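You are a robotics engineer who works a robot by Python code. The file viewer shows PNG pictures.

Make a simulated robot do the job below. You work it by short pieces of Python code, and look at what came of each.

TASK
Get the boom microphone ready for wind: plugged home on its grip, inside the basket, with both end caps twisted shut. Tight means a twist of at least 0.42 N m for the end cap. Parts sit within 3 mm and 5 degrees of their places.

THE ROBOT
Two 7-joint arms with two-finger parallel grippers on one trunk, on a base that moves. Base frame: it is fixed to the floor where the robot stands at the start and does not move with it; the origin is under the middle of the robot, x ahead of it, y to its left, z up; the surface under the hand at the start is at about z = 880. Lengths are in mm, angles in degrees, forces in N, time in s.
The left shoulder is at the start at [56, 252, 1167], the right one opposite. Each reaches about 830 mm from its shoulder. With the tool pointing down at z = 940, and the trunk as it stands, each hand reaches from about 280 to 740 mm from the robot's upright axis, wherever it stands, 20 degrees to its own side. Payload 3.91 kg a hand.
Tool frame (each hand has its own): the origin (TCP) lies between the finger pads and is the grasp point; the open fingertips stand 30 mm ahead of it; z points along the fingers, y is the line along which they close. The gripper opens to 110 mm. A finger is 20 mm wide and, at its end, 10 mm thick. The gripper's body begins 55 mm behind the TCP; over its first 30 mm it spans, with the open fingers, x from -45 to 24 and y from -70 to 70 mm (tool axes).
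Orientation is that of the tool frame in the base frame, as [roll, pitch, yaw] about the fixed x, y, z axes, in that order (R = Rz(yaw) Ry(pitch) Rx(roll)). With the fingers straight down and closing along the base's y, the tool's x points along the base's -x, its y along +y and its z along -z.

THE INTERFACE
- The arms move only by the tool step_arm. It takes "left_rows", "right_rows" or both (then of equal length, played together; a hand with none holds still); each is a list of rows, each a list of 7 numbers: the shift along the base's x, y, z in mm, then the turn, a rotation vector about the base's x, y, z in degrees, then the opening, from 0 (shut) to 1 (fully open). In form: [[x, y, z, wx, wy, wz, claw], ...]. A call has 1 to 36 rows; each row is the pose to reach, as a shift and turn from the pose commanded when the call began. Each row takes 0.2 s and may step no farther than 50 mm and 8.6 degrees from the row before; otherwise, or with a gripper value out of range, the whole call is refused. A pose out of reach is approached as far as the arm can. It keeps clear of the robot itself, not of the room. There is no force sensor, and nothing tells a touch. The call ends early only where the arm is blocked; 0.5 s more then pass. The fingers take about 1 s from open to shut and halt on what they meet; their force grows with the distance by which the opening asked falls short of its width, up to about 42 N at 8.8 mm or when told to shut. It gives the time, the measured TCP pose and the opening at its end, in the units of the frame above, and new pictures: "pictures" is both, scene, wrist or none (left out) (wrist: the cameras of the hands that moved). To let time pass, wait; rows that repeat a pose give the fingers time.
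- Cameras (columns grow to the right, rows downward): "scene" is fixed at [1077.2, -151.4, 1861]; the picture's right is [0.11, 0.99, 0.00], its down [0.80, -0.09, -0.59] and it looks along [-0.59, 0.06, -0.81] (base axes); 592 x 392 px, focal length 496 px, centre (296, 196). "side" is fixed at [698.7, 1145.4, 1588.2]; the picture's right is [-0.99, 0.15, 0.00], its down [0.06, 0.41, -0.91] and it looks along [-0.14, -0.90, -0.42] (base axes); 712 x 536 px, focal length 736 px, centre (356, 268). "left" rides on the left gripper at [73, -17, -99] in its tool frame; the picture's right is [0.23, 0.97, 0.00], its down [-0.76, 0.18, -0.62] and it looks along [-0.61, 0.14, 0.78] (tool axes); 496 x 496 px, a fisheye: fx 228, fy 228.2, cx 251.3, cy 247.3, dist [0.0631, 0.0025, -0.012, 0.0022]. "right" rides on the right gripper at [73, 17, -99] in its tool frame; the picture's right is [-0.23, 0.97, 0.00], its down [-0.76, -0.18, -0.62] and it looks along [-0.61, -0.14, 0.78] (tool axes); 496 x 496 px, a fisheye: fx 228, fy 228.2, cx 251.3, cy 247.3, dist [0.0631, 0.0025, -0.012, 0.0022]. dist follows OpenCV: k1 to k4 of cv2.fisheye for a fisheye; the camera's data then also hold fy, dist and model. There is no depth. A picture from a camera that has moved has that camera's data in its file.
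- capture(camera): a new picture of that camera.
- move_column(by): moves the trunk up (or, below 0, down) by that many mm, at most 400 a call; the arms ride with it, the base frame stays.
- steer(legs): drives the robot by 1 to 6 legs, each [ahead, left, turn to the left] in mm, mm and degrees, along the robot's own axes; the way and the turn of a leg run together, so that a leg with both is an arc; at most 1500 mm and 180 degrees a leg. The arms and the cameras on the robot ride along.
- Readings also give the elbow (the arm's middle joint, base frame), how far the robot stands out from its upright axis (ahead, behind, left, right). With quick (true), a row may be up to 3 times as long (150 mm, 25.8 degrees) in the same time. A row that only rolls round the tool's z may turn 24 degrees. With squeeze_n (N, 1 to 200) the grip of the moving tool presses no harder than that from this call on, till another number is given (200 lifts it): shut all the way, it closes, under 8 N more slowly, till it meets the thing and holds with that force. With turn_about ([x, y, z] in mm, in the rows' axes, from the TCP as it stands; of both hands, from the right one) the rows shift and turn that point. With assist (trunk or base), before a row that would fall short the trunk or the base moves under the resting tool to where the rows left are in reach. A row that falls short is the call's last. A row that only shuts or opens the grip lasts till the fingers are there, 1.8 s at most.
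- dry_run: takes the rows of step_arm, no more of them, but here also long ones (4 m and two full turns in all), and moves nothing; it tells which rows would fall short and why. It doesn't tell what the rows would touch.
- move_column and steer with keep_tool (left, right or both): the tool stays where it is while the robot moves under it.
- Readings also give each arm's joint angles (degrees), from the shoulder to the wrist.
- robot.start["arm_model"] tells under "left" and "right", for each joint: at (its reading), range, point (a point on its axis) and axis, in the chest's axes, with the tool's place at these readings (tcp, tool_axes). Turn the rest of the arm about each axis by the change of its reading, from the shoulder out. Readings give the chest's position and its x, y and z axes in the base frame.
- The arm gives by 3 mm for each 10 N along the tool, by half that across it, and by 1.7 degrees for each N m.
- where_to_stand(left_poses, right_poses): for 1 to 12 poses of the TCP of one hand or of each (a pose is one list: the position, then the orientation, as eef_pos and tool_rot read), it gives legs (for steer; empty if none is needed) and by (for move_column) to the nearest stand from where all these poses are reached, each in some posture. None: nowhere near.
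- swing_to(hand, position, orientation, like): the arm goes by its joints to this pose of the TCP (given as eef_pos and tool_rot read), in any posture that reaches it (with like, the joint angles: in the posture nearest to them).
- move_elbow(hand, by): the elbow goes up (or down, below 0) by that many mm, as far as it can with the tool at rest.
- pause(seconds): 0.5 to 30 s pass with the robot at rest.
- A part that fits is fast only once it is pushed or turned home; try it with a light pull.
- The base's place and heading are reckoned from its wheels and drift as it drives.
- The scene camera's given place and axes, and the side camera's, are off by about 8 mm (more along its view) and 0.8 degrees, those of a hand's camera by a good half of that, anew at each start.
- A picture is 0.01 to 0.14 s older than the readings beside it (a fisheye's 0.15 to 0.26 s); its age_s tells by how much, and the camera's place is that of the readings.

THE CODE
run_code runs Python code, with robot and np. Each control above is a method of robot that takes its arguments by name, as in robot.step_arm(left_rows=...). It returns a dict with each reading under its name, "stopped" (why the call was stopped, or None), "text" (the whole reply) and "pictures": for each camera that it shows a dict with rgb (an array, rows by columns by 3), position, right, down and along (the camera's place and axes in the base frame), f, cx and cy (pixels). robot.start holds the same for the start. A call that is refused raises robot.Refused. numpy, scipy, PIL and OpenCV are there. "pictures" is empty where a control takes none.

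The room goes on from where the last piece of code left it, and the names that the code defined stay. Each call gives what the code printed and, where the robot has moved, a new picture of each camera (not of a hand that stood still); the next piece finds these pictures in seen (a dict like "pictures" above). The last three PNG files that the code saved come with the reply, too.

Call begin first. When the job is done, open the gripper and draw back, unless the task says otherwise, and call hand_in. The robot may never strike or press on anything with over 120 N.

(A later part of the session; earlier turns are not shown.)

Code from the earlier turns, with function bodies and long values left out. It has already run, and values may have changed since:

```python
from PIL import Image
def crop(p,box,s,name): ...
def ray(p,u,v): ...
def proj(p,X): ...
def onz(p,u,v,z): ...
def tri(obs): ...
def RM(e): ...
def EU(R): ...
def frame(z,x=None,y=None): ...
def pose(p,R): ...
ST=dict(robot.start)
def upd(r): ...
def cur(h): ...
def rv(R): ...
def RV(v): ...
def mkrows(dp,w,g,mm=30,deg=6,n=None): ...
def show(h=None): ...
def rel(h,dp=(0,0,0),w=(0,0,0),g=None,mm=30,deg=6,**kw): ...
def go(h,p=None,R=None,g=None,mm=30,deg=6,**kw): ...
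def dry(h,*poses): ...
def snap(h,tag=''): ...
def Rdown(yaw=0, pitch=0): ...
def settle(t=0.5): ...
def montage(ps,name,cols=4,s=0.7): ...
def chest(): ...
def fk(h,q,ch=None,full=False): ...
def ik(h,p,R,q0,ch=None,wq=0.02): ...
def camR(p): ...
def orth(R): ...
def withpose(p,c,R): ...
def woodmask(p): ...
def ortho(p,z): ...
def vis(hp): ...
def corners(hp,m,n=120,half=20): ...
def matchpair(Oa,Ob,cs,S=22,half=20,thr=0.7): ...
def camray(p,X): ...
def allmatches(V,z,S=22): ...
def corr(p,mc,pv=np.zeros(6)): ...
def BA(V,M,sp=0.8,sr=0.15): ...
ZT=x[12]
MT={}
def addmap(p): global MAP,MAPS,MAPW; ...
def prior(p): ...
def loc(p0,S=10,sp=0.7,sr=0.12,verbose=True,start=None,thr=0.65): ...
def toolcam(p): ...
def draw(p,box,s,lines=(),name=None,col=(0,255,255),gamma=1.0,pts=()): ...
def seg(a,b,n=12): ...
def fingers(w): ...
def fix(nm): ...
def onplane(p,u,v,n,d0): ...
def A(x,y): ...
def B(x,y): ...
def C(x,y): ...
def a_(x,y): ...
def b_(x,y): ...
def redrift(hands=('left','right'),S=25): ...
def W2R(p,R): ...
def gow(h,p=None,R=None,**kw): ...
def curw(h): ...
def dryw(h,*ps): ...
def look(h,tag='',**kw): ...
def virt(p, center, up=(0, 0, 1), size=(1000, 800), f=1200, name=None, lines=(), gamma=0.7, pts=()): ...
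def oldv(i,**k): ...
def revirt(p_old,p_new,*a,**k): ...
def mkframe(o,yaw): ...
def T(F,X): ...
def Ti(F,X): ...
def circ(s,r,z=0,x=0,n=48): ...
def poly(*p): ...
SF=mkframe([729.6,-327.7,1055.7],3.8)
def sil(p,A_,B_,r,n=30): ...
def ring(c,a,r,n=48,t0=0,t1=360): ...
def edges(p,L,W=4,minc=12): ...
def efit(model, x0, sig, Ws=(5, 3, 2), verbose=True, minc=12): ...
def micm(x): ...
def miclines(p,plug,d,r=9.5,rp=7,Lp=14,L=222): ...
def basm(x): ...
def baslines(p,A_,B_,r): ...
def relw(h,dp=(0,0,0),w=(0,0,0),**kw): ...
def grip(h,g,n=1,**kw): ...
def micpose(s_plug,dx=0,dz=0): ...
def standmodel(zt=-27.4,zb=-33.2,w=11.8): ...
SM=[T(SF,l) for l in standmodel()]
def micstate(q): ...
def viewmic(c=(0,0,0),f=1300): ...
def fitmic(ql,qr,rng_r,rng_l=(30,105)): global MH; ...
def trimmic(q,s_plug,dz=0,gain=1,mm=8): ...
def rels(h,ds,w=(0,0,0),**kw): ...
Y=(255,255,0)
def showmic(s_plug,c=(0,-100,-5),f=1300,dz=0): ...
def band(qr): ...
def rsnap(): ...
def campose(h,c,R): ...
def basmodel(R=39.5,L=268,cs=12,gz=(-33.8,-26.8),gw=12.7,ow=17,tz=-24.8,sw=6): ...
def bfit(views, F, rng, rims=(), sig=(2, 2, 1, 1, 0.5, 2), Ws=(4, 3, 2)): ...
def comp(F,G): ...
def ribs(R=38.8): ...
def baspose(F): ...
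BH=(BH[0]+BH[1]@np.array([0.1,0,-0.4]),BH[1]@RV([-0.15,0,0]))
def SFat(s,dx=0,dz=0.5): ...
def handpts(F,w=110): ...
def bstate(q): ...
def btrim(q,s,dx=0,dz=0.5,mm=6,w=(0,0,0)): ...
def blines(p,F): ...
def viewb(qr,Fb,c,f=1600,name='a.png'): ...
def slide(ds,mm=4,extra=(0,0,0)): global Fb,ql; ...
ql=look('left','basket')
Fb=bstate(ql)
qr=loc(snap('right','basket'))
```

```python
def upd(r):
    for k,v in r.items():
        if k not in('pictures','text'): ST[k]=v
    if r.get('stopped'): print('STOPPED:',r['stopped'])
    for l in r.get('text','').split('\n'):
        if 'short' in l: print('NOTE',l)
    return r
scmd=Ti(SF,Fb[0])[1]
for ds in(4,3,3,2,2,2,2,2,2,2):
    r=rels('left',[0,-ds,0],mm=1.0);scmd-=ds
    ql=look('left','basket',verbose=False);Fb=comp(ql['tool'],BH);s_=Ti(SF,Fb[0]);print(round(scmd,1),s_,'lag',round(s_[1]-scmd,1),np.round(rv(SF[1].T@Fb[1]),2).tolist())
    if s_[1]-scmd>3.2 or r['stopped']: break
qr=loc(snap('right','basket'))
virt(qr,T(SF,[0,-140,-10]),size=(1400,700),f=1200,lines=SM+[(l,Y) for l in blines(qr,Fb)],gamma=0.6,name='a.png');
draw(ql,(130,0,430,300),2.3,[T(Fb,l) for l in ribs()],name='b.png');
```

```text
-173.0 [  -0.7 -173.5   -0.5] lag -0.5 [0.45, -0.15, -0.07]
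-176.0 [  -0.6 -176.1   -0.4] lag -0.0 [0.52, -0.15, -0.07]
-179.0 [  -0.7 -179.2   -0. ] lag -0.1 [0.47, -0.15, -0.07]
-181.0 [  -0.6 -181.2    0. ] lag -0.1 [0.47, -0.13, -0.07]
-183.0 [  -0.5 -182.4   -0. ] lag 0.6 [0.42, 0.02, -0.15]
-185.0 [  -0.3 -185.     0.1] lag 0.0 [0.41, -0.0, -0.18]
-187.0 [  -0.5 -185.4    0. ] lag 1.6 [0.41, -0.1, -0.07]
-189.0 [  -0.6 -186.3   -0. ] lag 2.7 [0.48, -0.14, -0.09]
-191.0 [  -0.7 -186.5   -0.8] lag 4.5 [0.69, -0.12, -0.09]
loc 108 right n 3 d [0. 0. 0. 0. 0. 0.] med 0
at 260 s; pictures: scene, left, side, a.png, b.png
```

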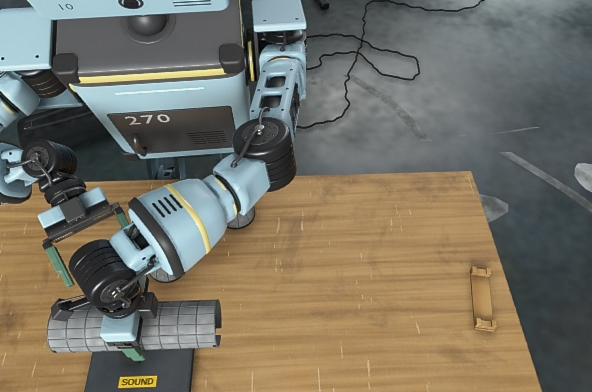

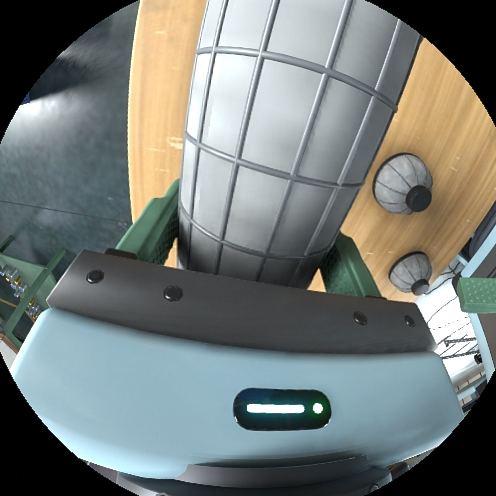

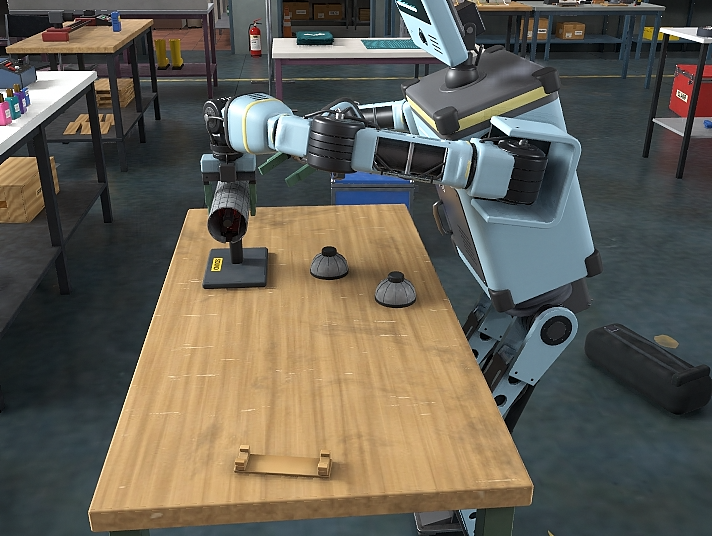

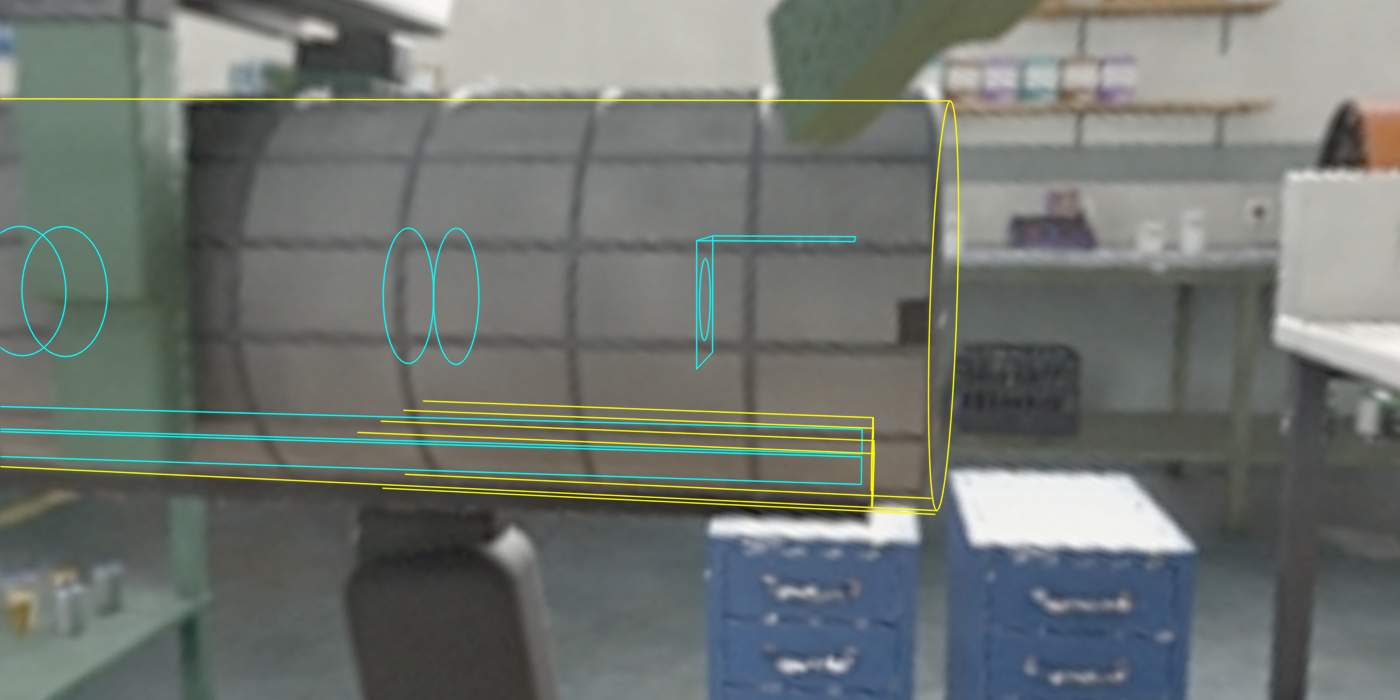

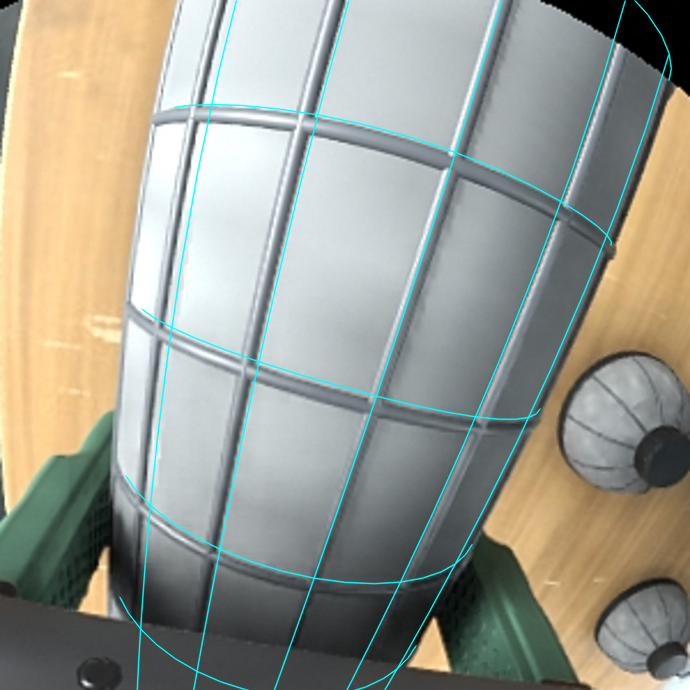

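```python
for ds in(-4.5,-1,-1):
    r=rels('left',[0,-ds,0],mm=1.0);scmd-=ds
    ql=look('left','basket',verbose=False);Fb=comp(ql['tool'],BH);s_=Ti(SF,Fb[0]);print(round(scmd,1),s_,'lag',round(s_[1]-scmd,1),np.round(rv(SF[1].T@Fb[1]),2).tolist())
```

```text
-186.5 [  -0.5 -186.2   -0.1] lag 0.3 [0.45, 0.01, -0.1]
-185.5 [  -0.5 -185.4    0.1] lag 0.2 [0.44, 0.01, -0.17]
-184.5 [  -0.6 -184.1    0. ] lag 0.4 [0.45, -0.08, -0.07]
at 264 s; pictures: scene, side
```

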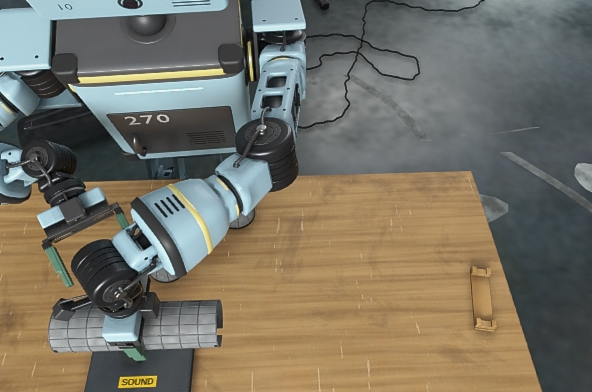

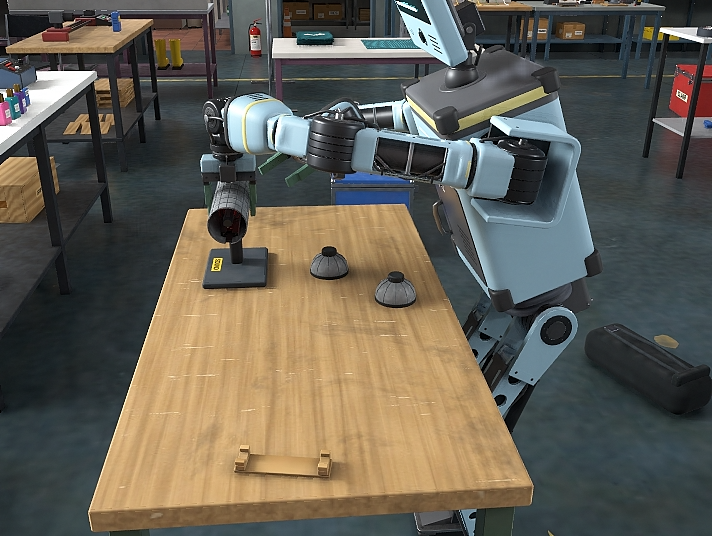

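```python
for ds in(2.5,1.5,-2.0):
    r=rels('left',[0,-ds,0],mm=1.0);scmd-=ds
    ql=look('left','basket',verbose=False);Fb=comp(ql['tool'],BH);s_=Ti(SF,Fb[0]);print(round(scmd,1),s_,'lag',round(s_[1]-scmd,1),np.round(rv(SF[1].T@Fb[1]),2).tolist())
print(grip('left',1.0,3))
rels('left',[0,0,95],mm=15)
ql=look('left','basket')
draw(ql,(100,0,450,300),3,[T(Fb,l) for l in ribs()]+blines(ql,Fb)[:2],name='a.png');
```

```text
-187.0 [  -0.6 -186.3   -0.8] lag 0.7 [0.53, -0.1, -0.07]
-188.5 [  -0.7 -186.3   -0.7] lag 2.2 [0.49, -0.03, -0.11]
-186.5 [  -0.7 -186.3   -0.4] lag 0.2 [0.5, -0.0, -0.13]
110.0
loc 115 left n 93 d [-0.3  0.2  0.2  0.1 -0.3 -0.2] med 0.09
at 271 s; pictures: scene, left, side, a.png
```

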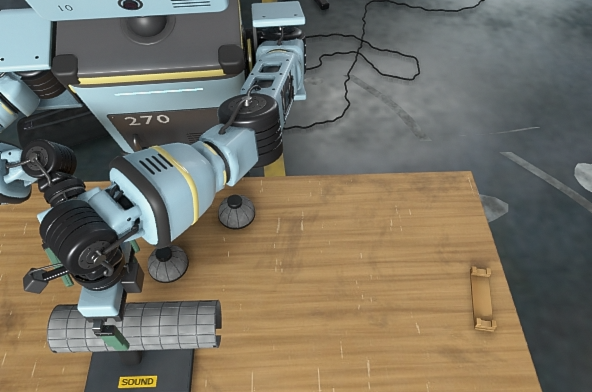

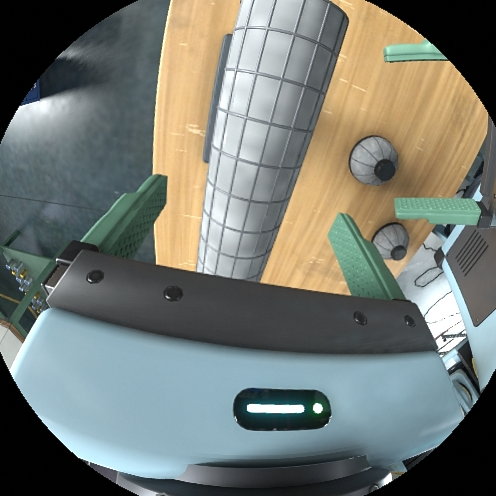

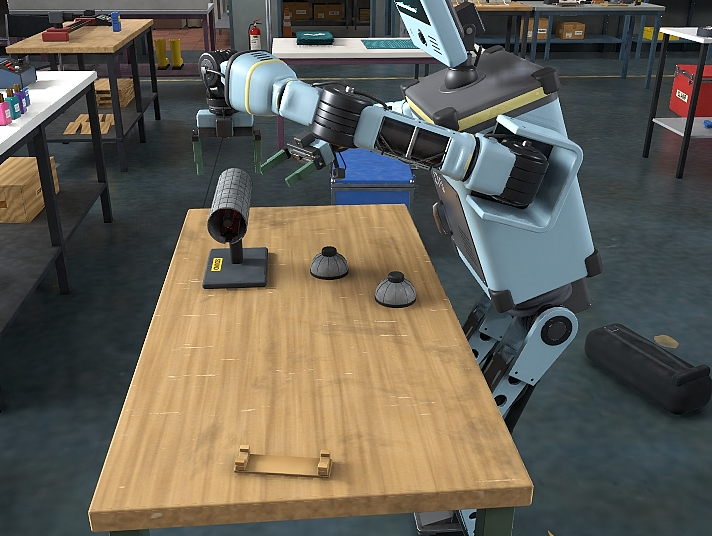

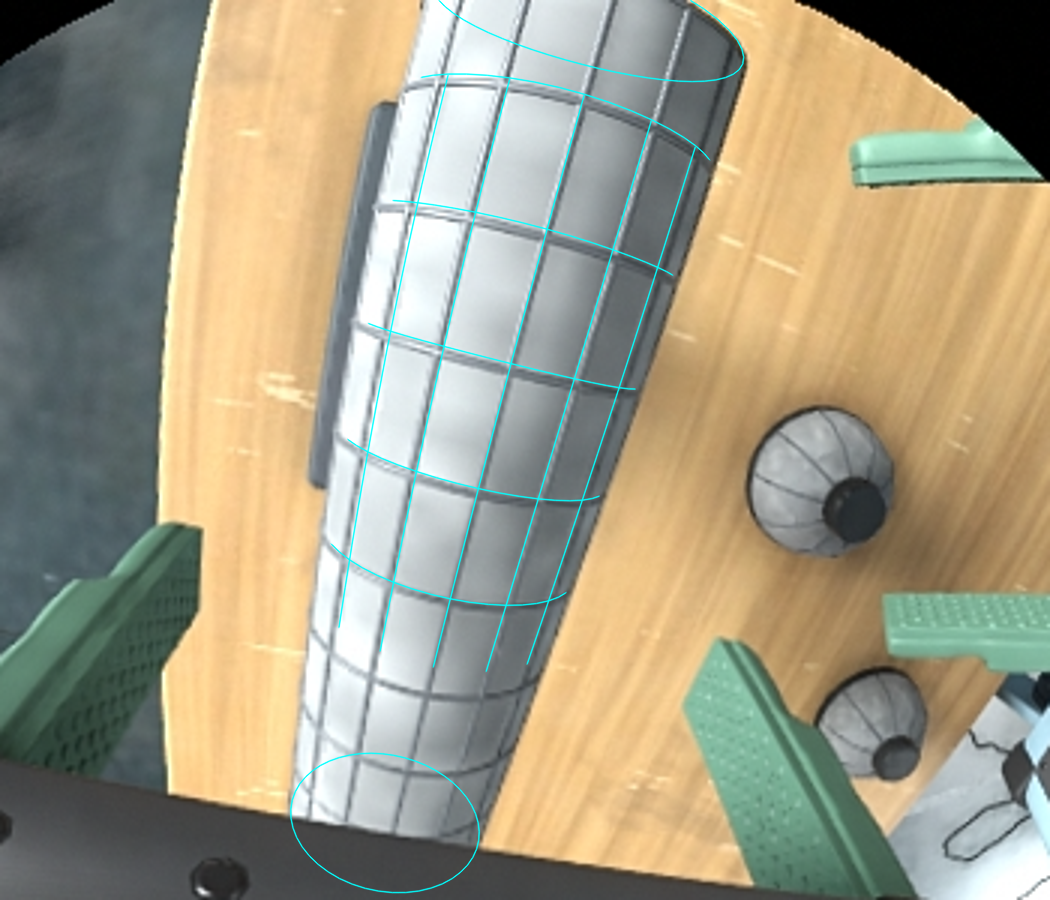

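```python
gow('left',[700,-170,1170],Rdown(50,0),mm=35,deg=7);gow('left',[620,-20,1170],Rdown(0,0),mm=35,deg=7)
c2=np.array([515.3,-374.3,881]);c1=np.array([393.8,-220,881.])
vs=[([600,-450,1130],Rdown(20,30)),([585,-392,1030],Rdown(0,0)),([545,-392,1000],Rdown(0,20))]
t=dryw('right',*vs);print(t)
cv=[]
if 'every' in t:
    gow('right',*vs[0],mm=30,deg=7)
    for a in vs[1:]:
        gow('right',*a,mm=25);cv.append(look('right','cap'))
    ims=[virt(p,c2+[0,0,25],up=(1,0,0),size=(700,700),f=1300,gamma=0.6)['im'] for p in cv]
    Image.fromarray(np.hstack(ims)).save('a.png');show()
```

```text
every row is in reach
loc 116 right n 124 d [ 1.1 -1.6  0.8 -0.   0.  -0. ] med 0.07
loc 117 right n 98 d [ 2.  -1.2  1.  -0.  -0.1 -0.1] med 0.05
left [ 626.1  -28.8 1168.1] [180.    0.1 180. ] w 110.0 q [ 130.3   56.8  -87.1  101.2  104.6 -106.6   47.3] elb [ 405.9  168.6 1262.4]
right [ 544.8 -401.7  999.7] [179.3  20.  179.2] w 109.9 q [104.   24.  -86.  127.1  66.  -98.2 100.6] elb [ 515.2 -709.9 1155.3]
at 281 s; pictures: scene, right, left, side, a.png
```

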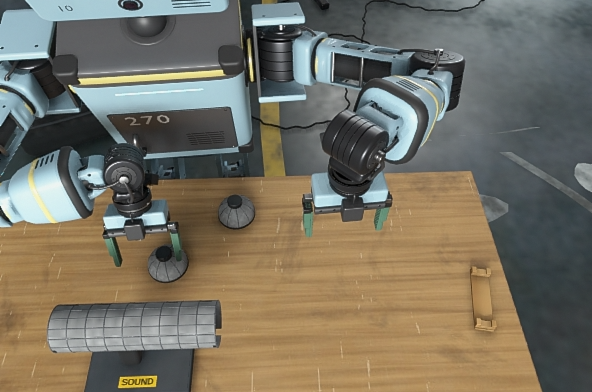

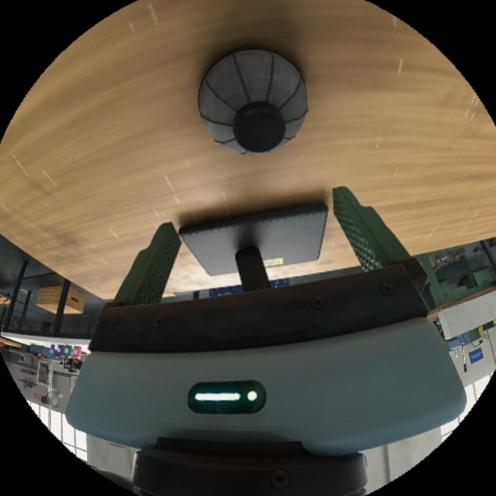

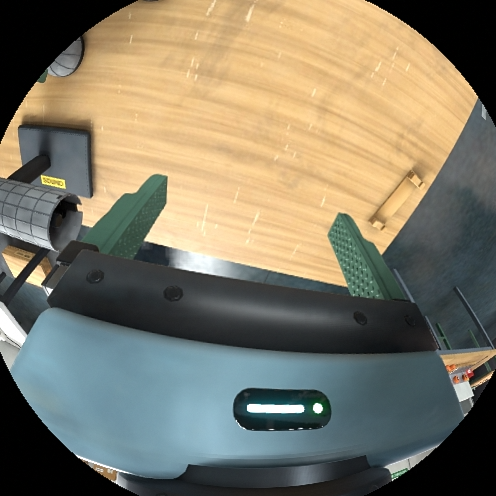

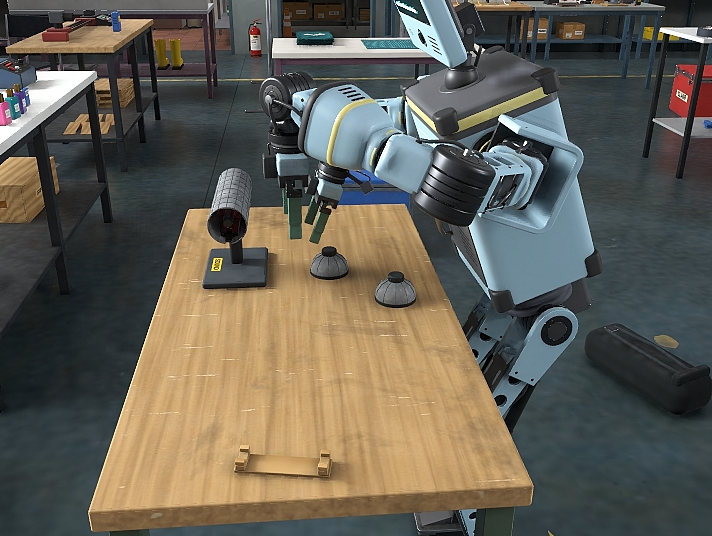

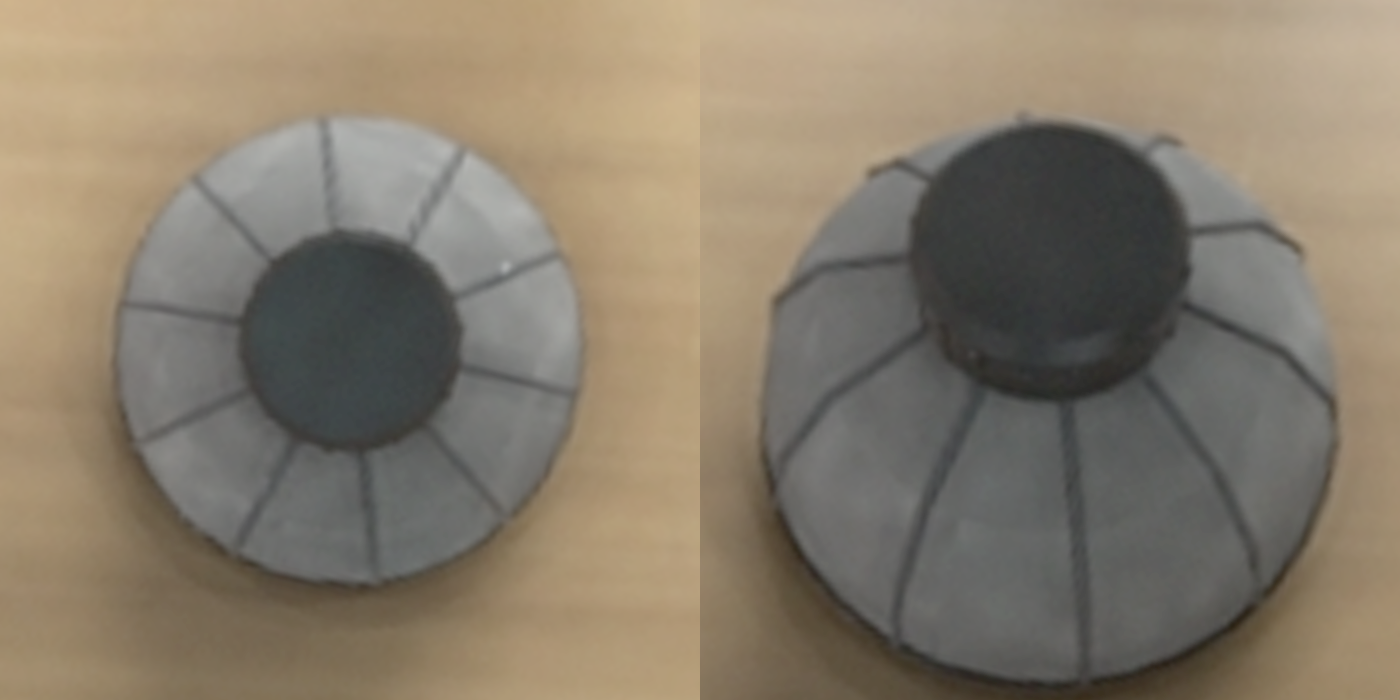

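```python
def hc(c,z,r,t0=0,t1=360,n=40):
    t=np.radians(np.linspace(t0,t1,n));return np.stack([c[0]+r*np.cos(t),c[1]+r*np.sin(t),np.full(n,ZT+z)],1)
def capm(x):
    c=x[:2];return [(cv[0],hc(c,x[2],x[3])),(cv[1],hc(c,x[2],x[3],-80,80)),(cv[0],hc(c,x[4],x[5])),(cv[1],hc(c,x[4],x[5],110,250)),(sideC,hc(c,x[2],x[3],-160,-20)),(sceneC,hc(c,x[2],x[3],110,250))]
xc=efit(capm,[515.3,-374.3,57,16,6,43],[2,2,3,2,3,2])
def caplines(c,H=xc[2],rk=xc[3],R=xc[5]): return [hc(c,H,rk),hc(c,H-14,rk),hc(c,0,R),hc(c,6,R)]
c2=np.array([xc[0],xc[1],ZT])
ims=[virt(p,c2+[0,0,25],up=(1,0,0),size=(700,700),f=1300,gamma=0.6,lines=caplines(c2))['im'] for p in cv]
Image.fromarray(np.hstack(ims)).save('a.png')
ims=[virt(sideC,c+[0,0,25],size=(700,600),f=11000,gamma=0.6,lines=caplines(c))['im'] for c in(c2,c1)]
Image.fromarray(np.hstack(ims)).save('b.png')
```

```text
efit [515.56, -374.28, 55.75, 16.72, 9.57, 42.93] n 239 med 0.24
at 281 s; pictures: a.png, b.png
```

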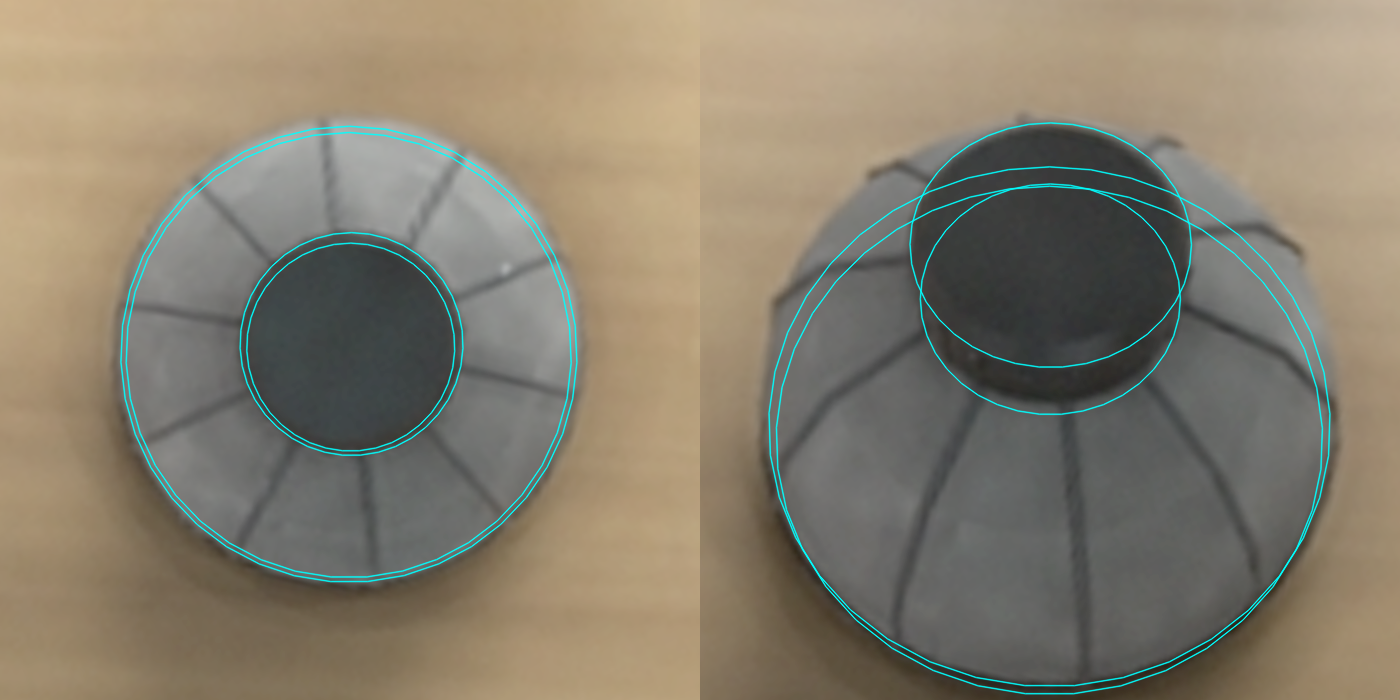

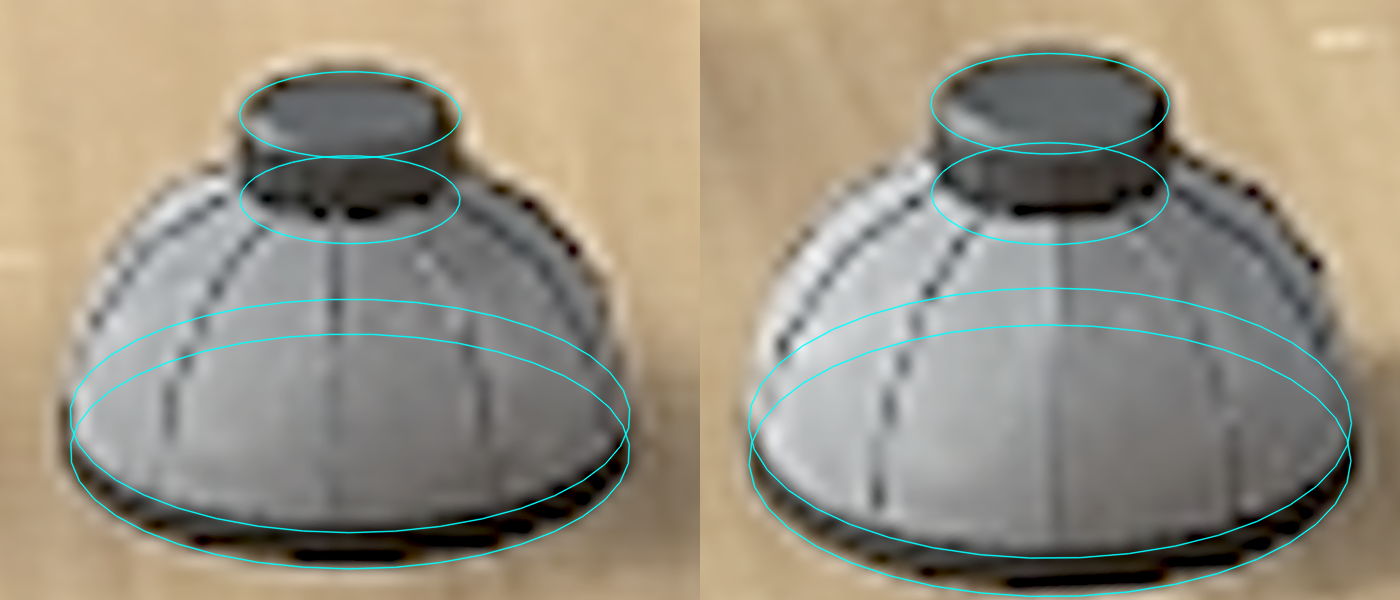

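```python
Rc=Rdown(40,0);gc=c2+[0,0,47.2+30]
print(dryw('right',(gc+[0,0,40],Rc),(gc,Rc)))
gow('right',gc+[0,0,40],Rc,g=0.55,mm=20,deg=6)
q=look('right','cap');tp,tR=q['tool'];print(tp-gc,rv(tR@Rc.T))
relw('right',gc+[0,0,4]-tp,rv(Rc@tR.T),mm=10)
q=look('right','cap');tp,tR=q['tool'];print(tp-gc,rv(tR@Rc.T),ST['right_gripper_width'])
draw(q,(130,90,400,300),4,caplines(c2,57,16.5,43.5)+[(T((tp,tR),l),Y) for l in fingers(ST['right_gripper_width'])],name='a.png',gamma=0.6);
```

```text
every row is in reach
loc 118 right n 120 d [ 3.  -0.9  0.6 -0.1 -0.  -0.1] med 0.08
[ 4.1  0.6 42.3] [-0.5 -0.5 -0.1]
loc 119 right n 93 d [ 3.  -0.5  0.4  0.  -0.1 -0.1] med 0.07
[0.2 0.2 3.3] [ 0.1 -0.  -0.1] 60.3
at 285 s; pictures: scene, right, side, a.png
```

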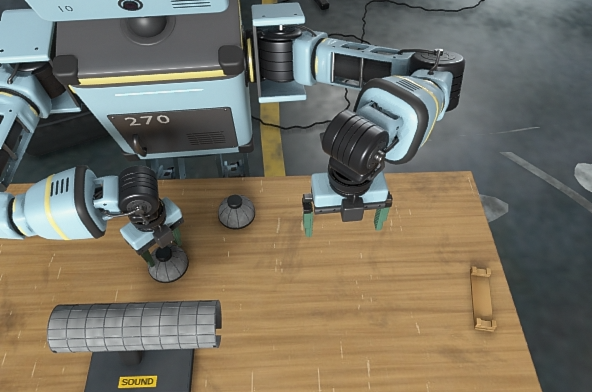

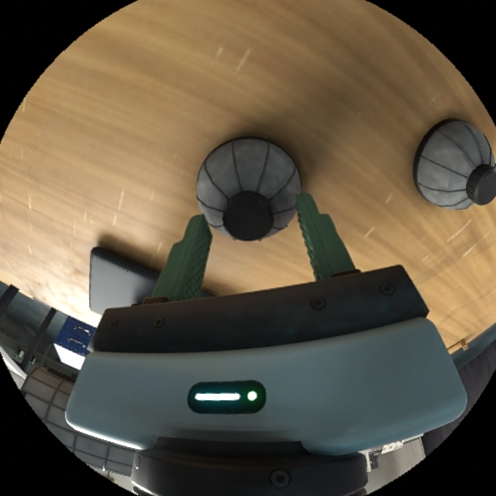

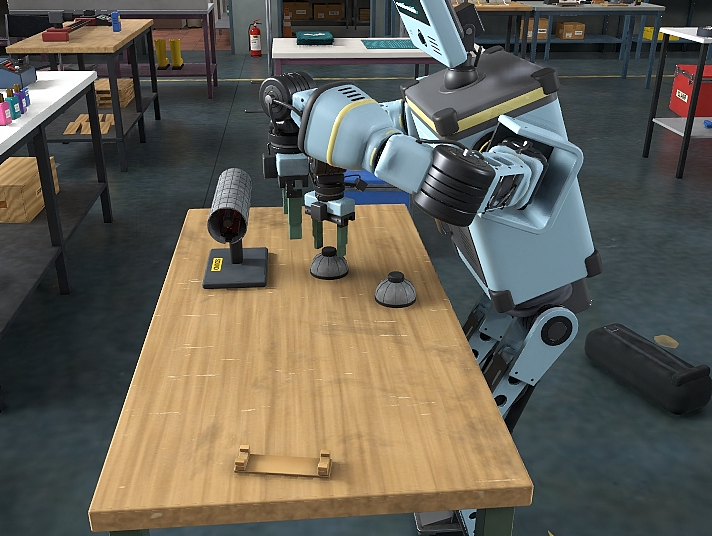

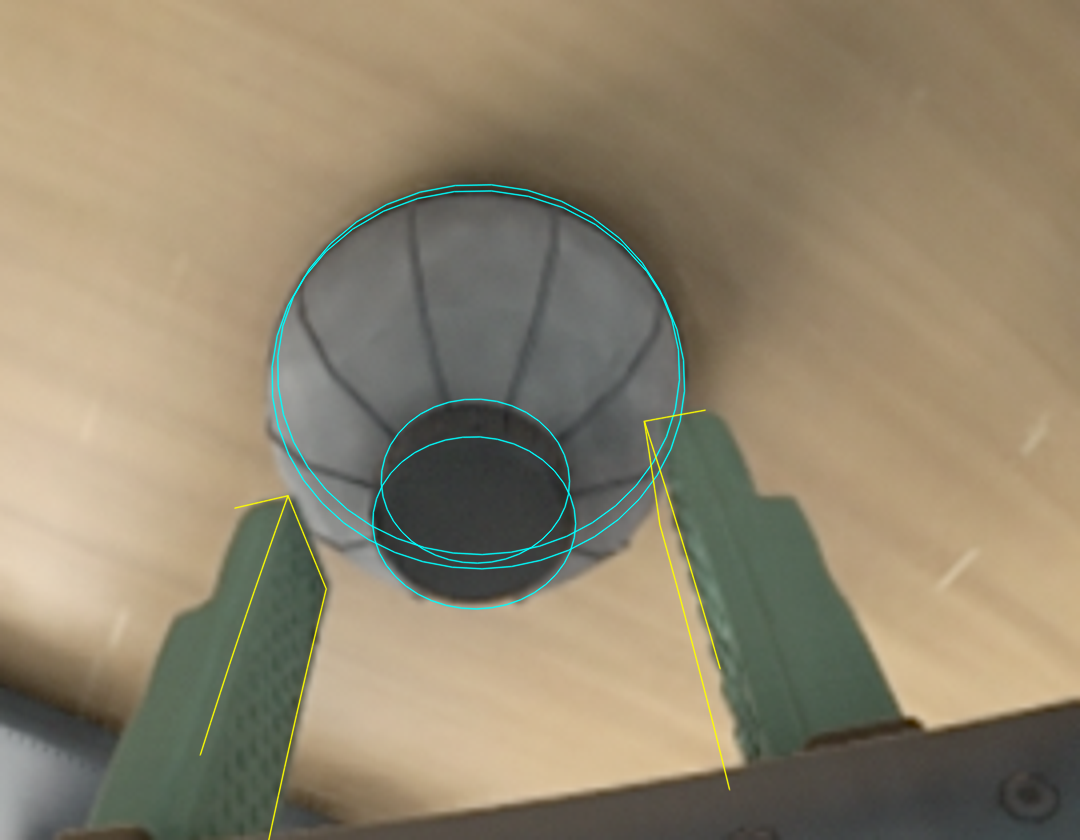

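```python
MT['right']=(MT['right'][0]+[0,-1.2,0],MT['right'][1]);MT['left']=(MT['left'][0]+[0,0.5,0],MT['left'][1])
def toolof(p):
    tR=camR(p)@MT[p['cam']][1].T; return p['position']-tR@MT[p['cam']][0],tR
tp,tR=toolof(q);relw('right',gc-tp,g=0.42,mm=3)
q=look('right','cap');tp,tR=q['tool'];print(tp-gc,rv(tR@Rc.T))
print(grip('right',0.0,4,squeeze_n=200))
qg=look('right','cap');tp,tR=qg['tool'];print(tp-gc,rv(tR@Rc.T),ST['right_gripper_width'])
CH={'right':(Ti((tp,tR),c2),tR.T@np.array([0,0,-1.]))};print(CH)
relw('right',[0,0,15],mm=5);relw('right',[0,0,60],mm=20)
q=look('right','cap');print(ST['right_gripper_width']);show('right')
def capl(c,a): return [ring(c-a*57,a,16.5),ring(c-a*46,a,16.5),ring(c,a,43.5),ring(c-a*7,a,43.5)]
ims=[draw(toolcam(p),(170,110,330,270),4.3,capl(*CH['right']),gamma=0.6) for p in(qg,q)]
Image.fromarray(np.hstack(ims)).save('a.png')
```

```text
loc 120 right n 91 d [ 2.5 -0.7  0.8  0.  -0.  -0.1] med 0.09
[ 1.  -0.4  0.5] [ 0.1  0.5 -0.1]
32.0
loc 121 right n 93 d [ 2.5 -0.7  0.8  0.  -0.  -0.1] med 0.1
[ 0.9 -0.4  0.5] [ 0.1  0.4 -0.1] 32.0
{'right': (array([ 0.1,  0.4, 77.7]), array([-0., -0.,  1.]))}
loc 122 right n 150 d [ 2.8 -0.5  0.5 -0.  -0.1 -0.1] med 0.09
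32.0
right [ 515.6 -384.1 1032.1] [ 179.6   -0.3 -140.5] w 32.0 q [107.7  20.6 -81.  118.2  91.7 -98.1  57.4] elb [ 524.5 -689.1 1178.5]
at 290 s; pictures: scene, right, side, a.png
```

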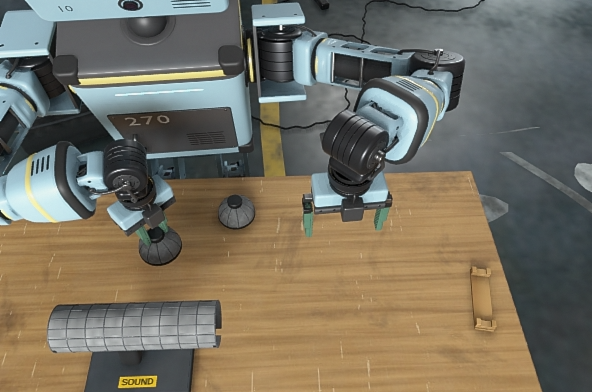

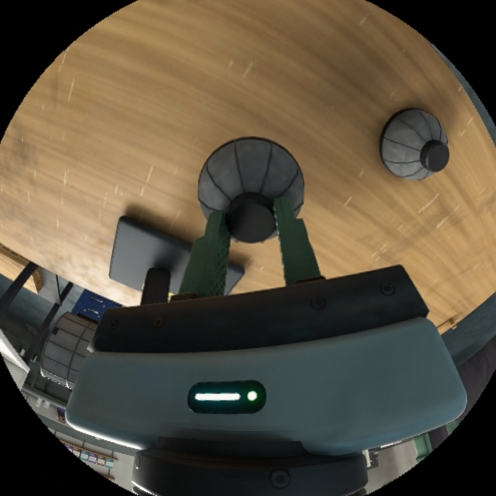

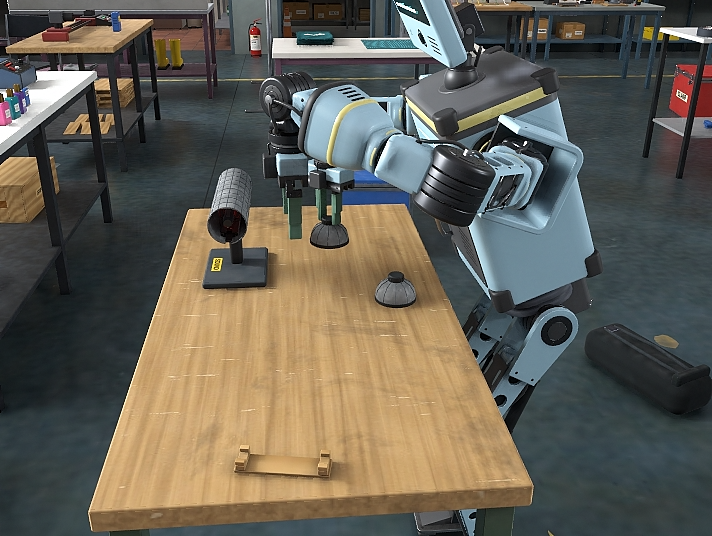

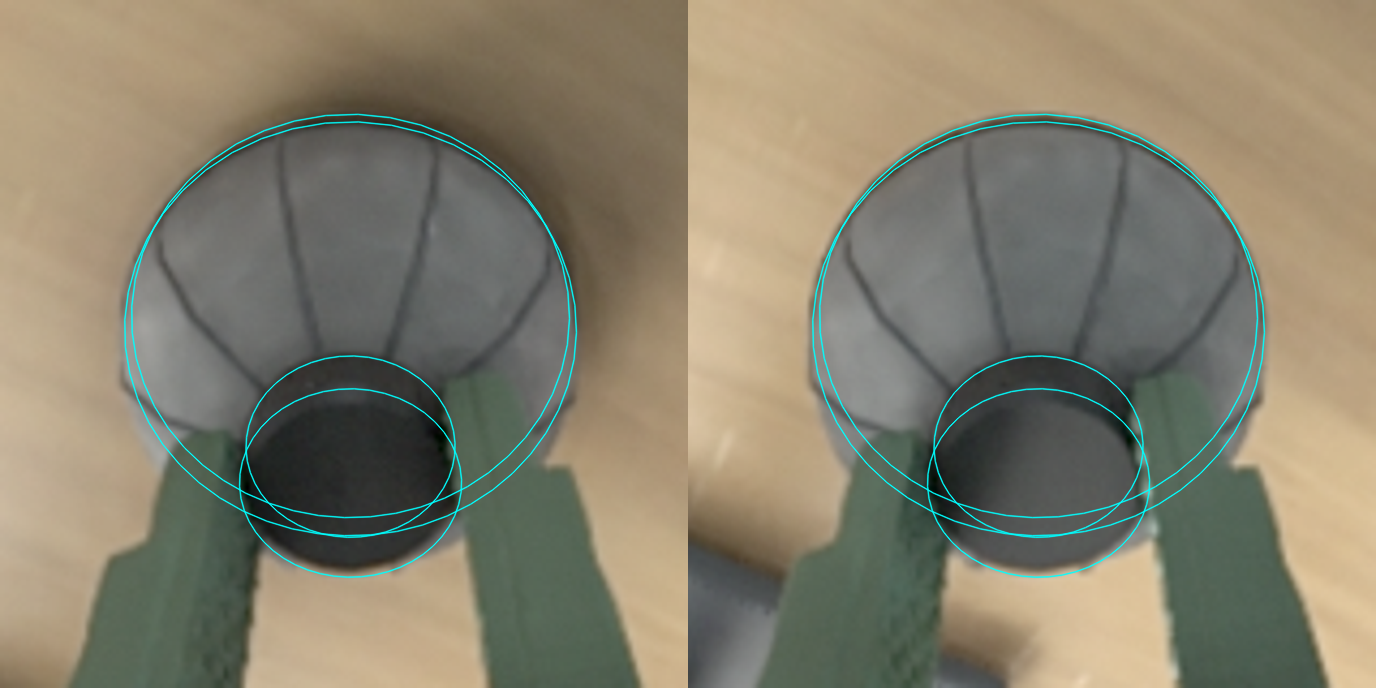

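```python
ax=SF[1][:,1]
def Rax(sign,roll): # tool z along sign*axis; roll 0: camera on top; positive roll: clockwise as the hand sees it
    return frame(sign*ax,x=[0,0,1])@RV([0,0,roll])
def ikw(h,p,R,q0): return ik(h,*W2R(p,R),q0)
q0=np.array(ST['right_joint angles'],float)
for roll in(180,90,0,-90,-130):
    qq=q0.copy();qq[6]=np.clip(roll-210,-170,170) if roll>0 else roll
    print(roll,ikw('right',T(SF,[0,-260,0]),Rax(1,roll),qq))
q0=np.array(ST['left_joint angles'],float)
for roll in(180,90,0,-90):
    print(roll,ikw('left',T(SF,[0,160,0]),Rax(-1,roll),q0))
print(dryw('right',*[(curw('right')[0]+[0,0,20],Rdown(40+k,0)) for k in(0,50,100,150,200)]))
```

```text
180 (array([ 60.7,  38.1, -21.5,  73.9, 131.7, -80.3, -75.9]), np.float64(0.01423986475203662))
90 (array([  60.7,   38.1,  -21.4,   74. ,  131.7,  -80.3, -165.9]), np.float64(0.014240784424502783))
0 (array([  98.5,   55. ,  -94.7,   73.9,    4. ,   67.6, -107.5]), np.float64(0.04282251425124908))
-90 (array([  65.5,   44.8,  -35.3,   73.9,  -36.8,   74.8, -172. ]), np.float64(0.08943726038090423))
-130 (array([  57.3,    8.6,   21.4,   86. ,  -89.9,  106.6, -172. ]), np.float64(54.31843860804264))
180 (array([ 71.9,  30.3, -34.4,  63.2, 133.9, -81.7, -80.1]), np.float64(0.026435647472541266))
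90 (array([ 78.6,  36.3, -52.2,  63.2, 148.9, -76.2,   2.8]), np.float64(0.01490670999626108))
0 (array([ 87.2,  40. , -70.8,  63.2, 164. , -72.8,  84.9]), np.float64(0.010053404525619532))
-90 (array([ 87. ,  39.5, -70.6,  62.3, 164. , -73.6, 172. ]), np.float64(8.111382019827793))
right hand would fall short: row 5 (row 5: joint 1, 7 at its end (1 is at the shoulder); short by 2.0 mm and 6.0 degrees; another posture of the arm reaches the last pose; with assist the robot looks for a place from which the rows are in reach)
at 290 s; pictures: scene, side
```

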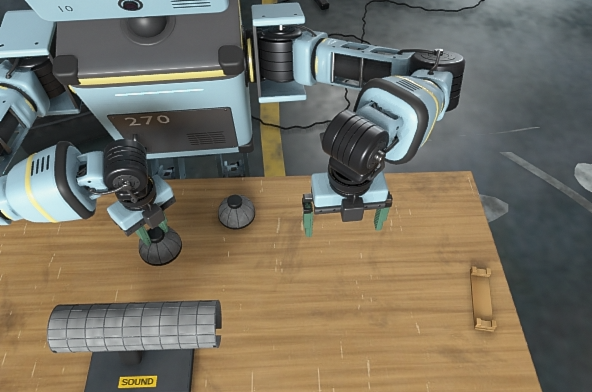

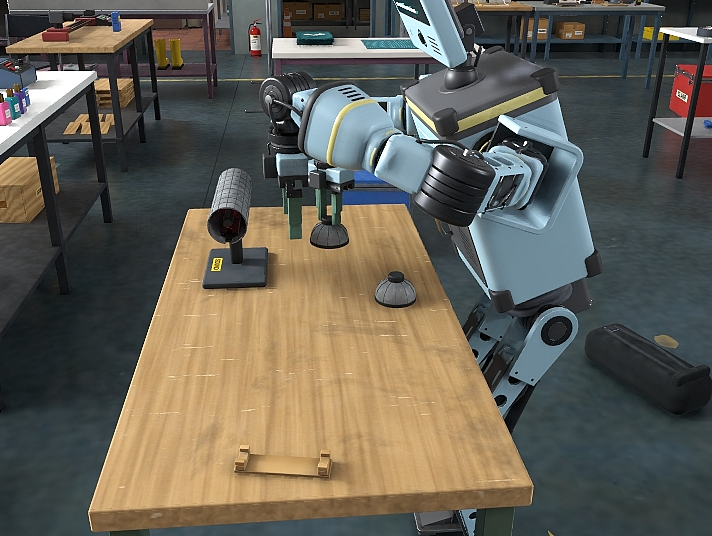

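```python
relw('right',[-10,-60,20],mm=25)
def rollz(h,ang,deg=20,adv=0,**kw):
    p,R=cur(h);return rel(h,R[:,2]*adv,R[:,2]*ang,deg=deg,**kw)
RC=[]
for ang in(80,-55,-55,-55,-55):
    r=rollz('right',ang,deg=8);q=look('right','roll',verbose=False);RC.append(q);tp,tR=q['tool']
    print(tp,np.round(tR[:,2],4).tolist(),T((tp,tR),CH['right'][0]),q['n'],np.array(ST['right_joint angles']))
```

```text
[ 505.2 -435.5 1053.2] [-0.0055, 0.0011, -1.0] [ 505.  -435.   975.5] 118 [111.2  31.7 -79.9 126.2  96.7 -97.9 134.7]
[ 505.7 -435.6 1053. ] [-0.0059, 0.0039, -1.0] [ 505.  -434.9  975.3] 125 [108.8  31.5 -78.2 126.3  95.6 -99.4  80. ]
[ 505.5 -434.2 1053.1] [0.0004, 0.0053, -1.0] [ 505.1 -433.7  975.3] 106 [ 108.1   30.9  -76.7  126.3   95.2 -100.8   25.7]
[ 505.5 -434.1 1052.9] [-0.0062, 0.0042, -1.0] [ 504.7 -434.1  975.2] 109 [108.8  31.3 -78.1 126.1  95.7 -99.6 -30.1]
[ 504.6 -434.2 1053.1] [-0.0077, 0.0121, -0.9999] [ 504.1 -433.7  975.4] 125 [108.7  31.4 -77.1 126.3  95.8 -99.9 -85.1]
at 303 s; pictures: scene, right, side
```

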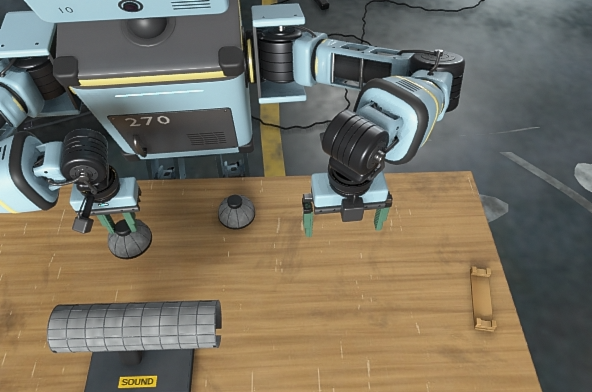

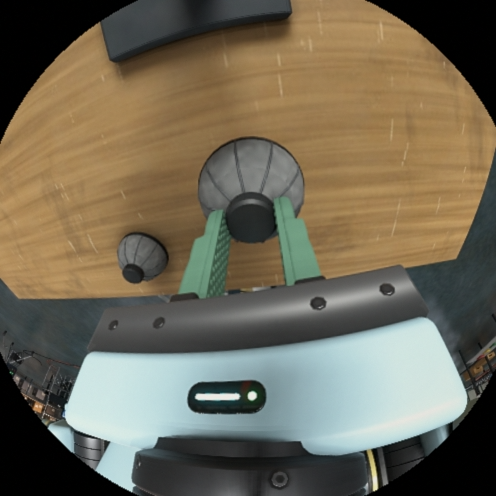

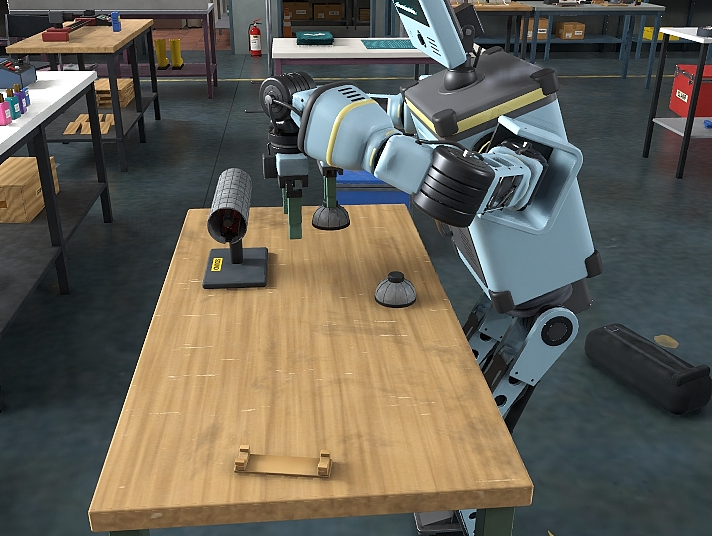

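```python
Rp=Rax(1,150);pp=np.array([545,-440,1090.])
t=dryw('right',([530,-450,1090],curw('right')[1]),(pp,Rp));print(t)
Rl=Rdown(-93.8,72);al=campose('left',pp+ax*(78+160)+[0,0,-10],Rl);print(al[0])
t2=dryw('left',([580,-120,1160],Rdown(-60,40)),al);print(t2)
if 'every' in t and 'every' in t2:
    gow('right',[530,-450,1090],mm=25);gow('right',pp,Rp,mm=20,deg=6)
    gow('left',[580,-120,1160],Rdown(-60,40),mm=30,deg=7);gow('left',al[0]+ax*40,Rl,mm=25,deg=6);gow('left',*al,mm=15)
    ql=look('left','capin');qr=loc(snap('right','capin'));show()
    tp,tR=qr['tool'];cc=T((tp,tR),CH['right'][0]);ca=tR@CH['right'][1]
    a=virt(ql,cc,size=(700,700),f=1150,lines=capl(cc,ca),gamma=0.5)['im'];b=virt(ql,cc,size=(700,700),f=1150,gamma=0.4)['im']
    Image.fromarray(np.hstack([a,b])).save('a.png')
```

```text
every row is in reach
[ 569.2 -317.1 1114.6]
every row is in reach
loc 128 left n 20 d [ 0.7  0.   0.  -0.  -0.2  0. ] med 0.04
loc 129 right n 0 d [0. 0. 0. 0. 0. 0.] med 0
left [ 574.1 -326.6 1113.1] [-178.9   71.9   86.8] w 110.0 q [ 93.9  46.8 -73.2 117.7 124.3 -37.  -44.3] elb [ 452.7  127.  1127. ]
right [ 547.4 -449.4 1089.5] [-90.1  60.2  -4.4] w 31.9 q [  60.5   59.3  -50.3  125.3  143.6  -31.8 -103.7] elb [ 338.2 -872.1 1055.7]
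at 314 s; pictures: scene, right, left, side, a.png
```

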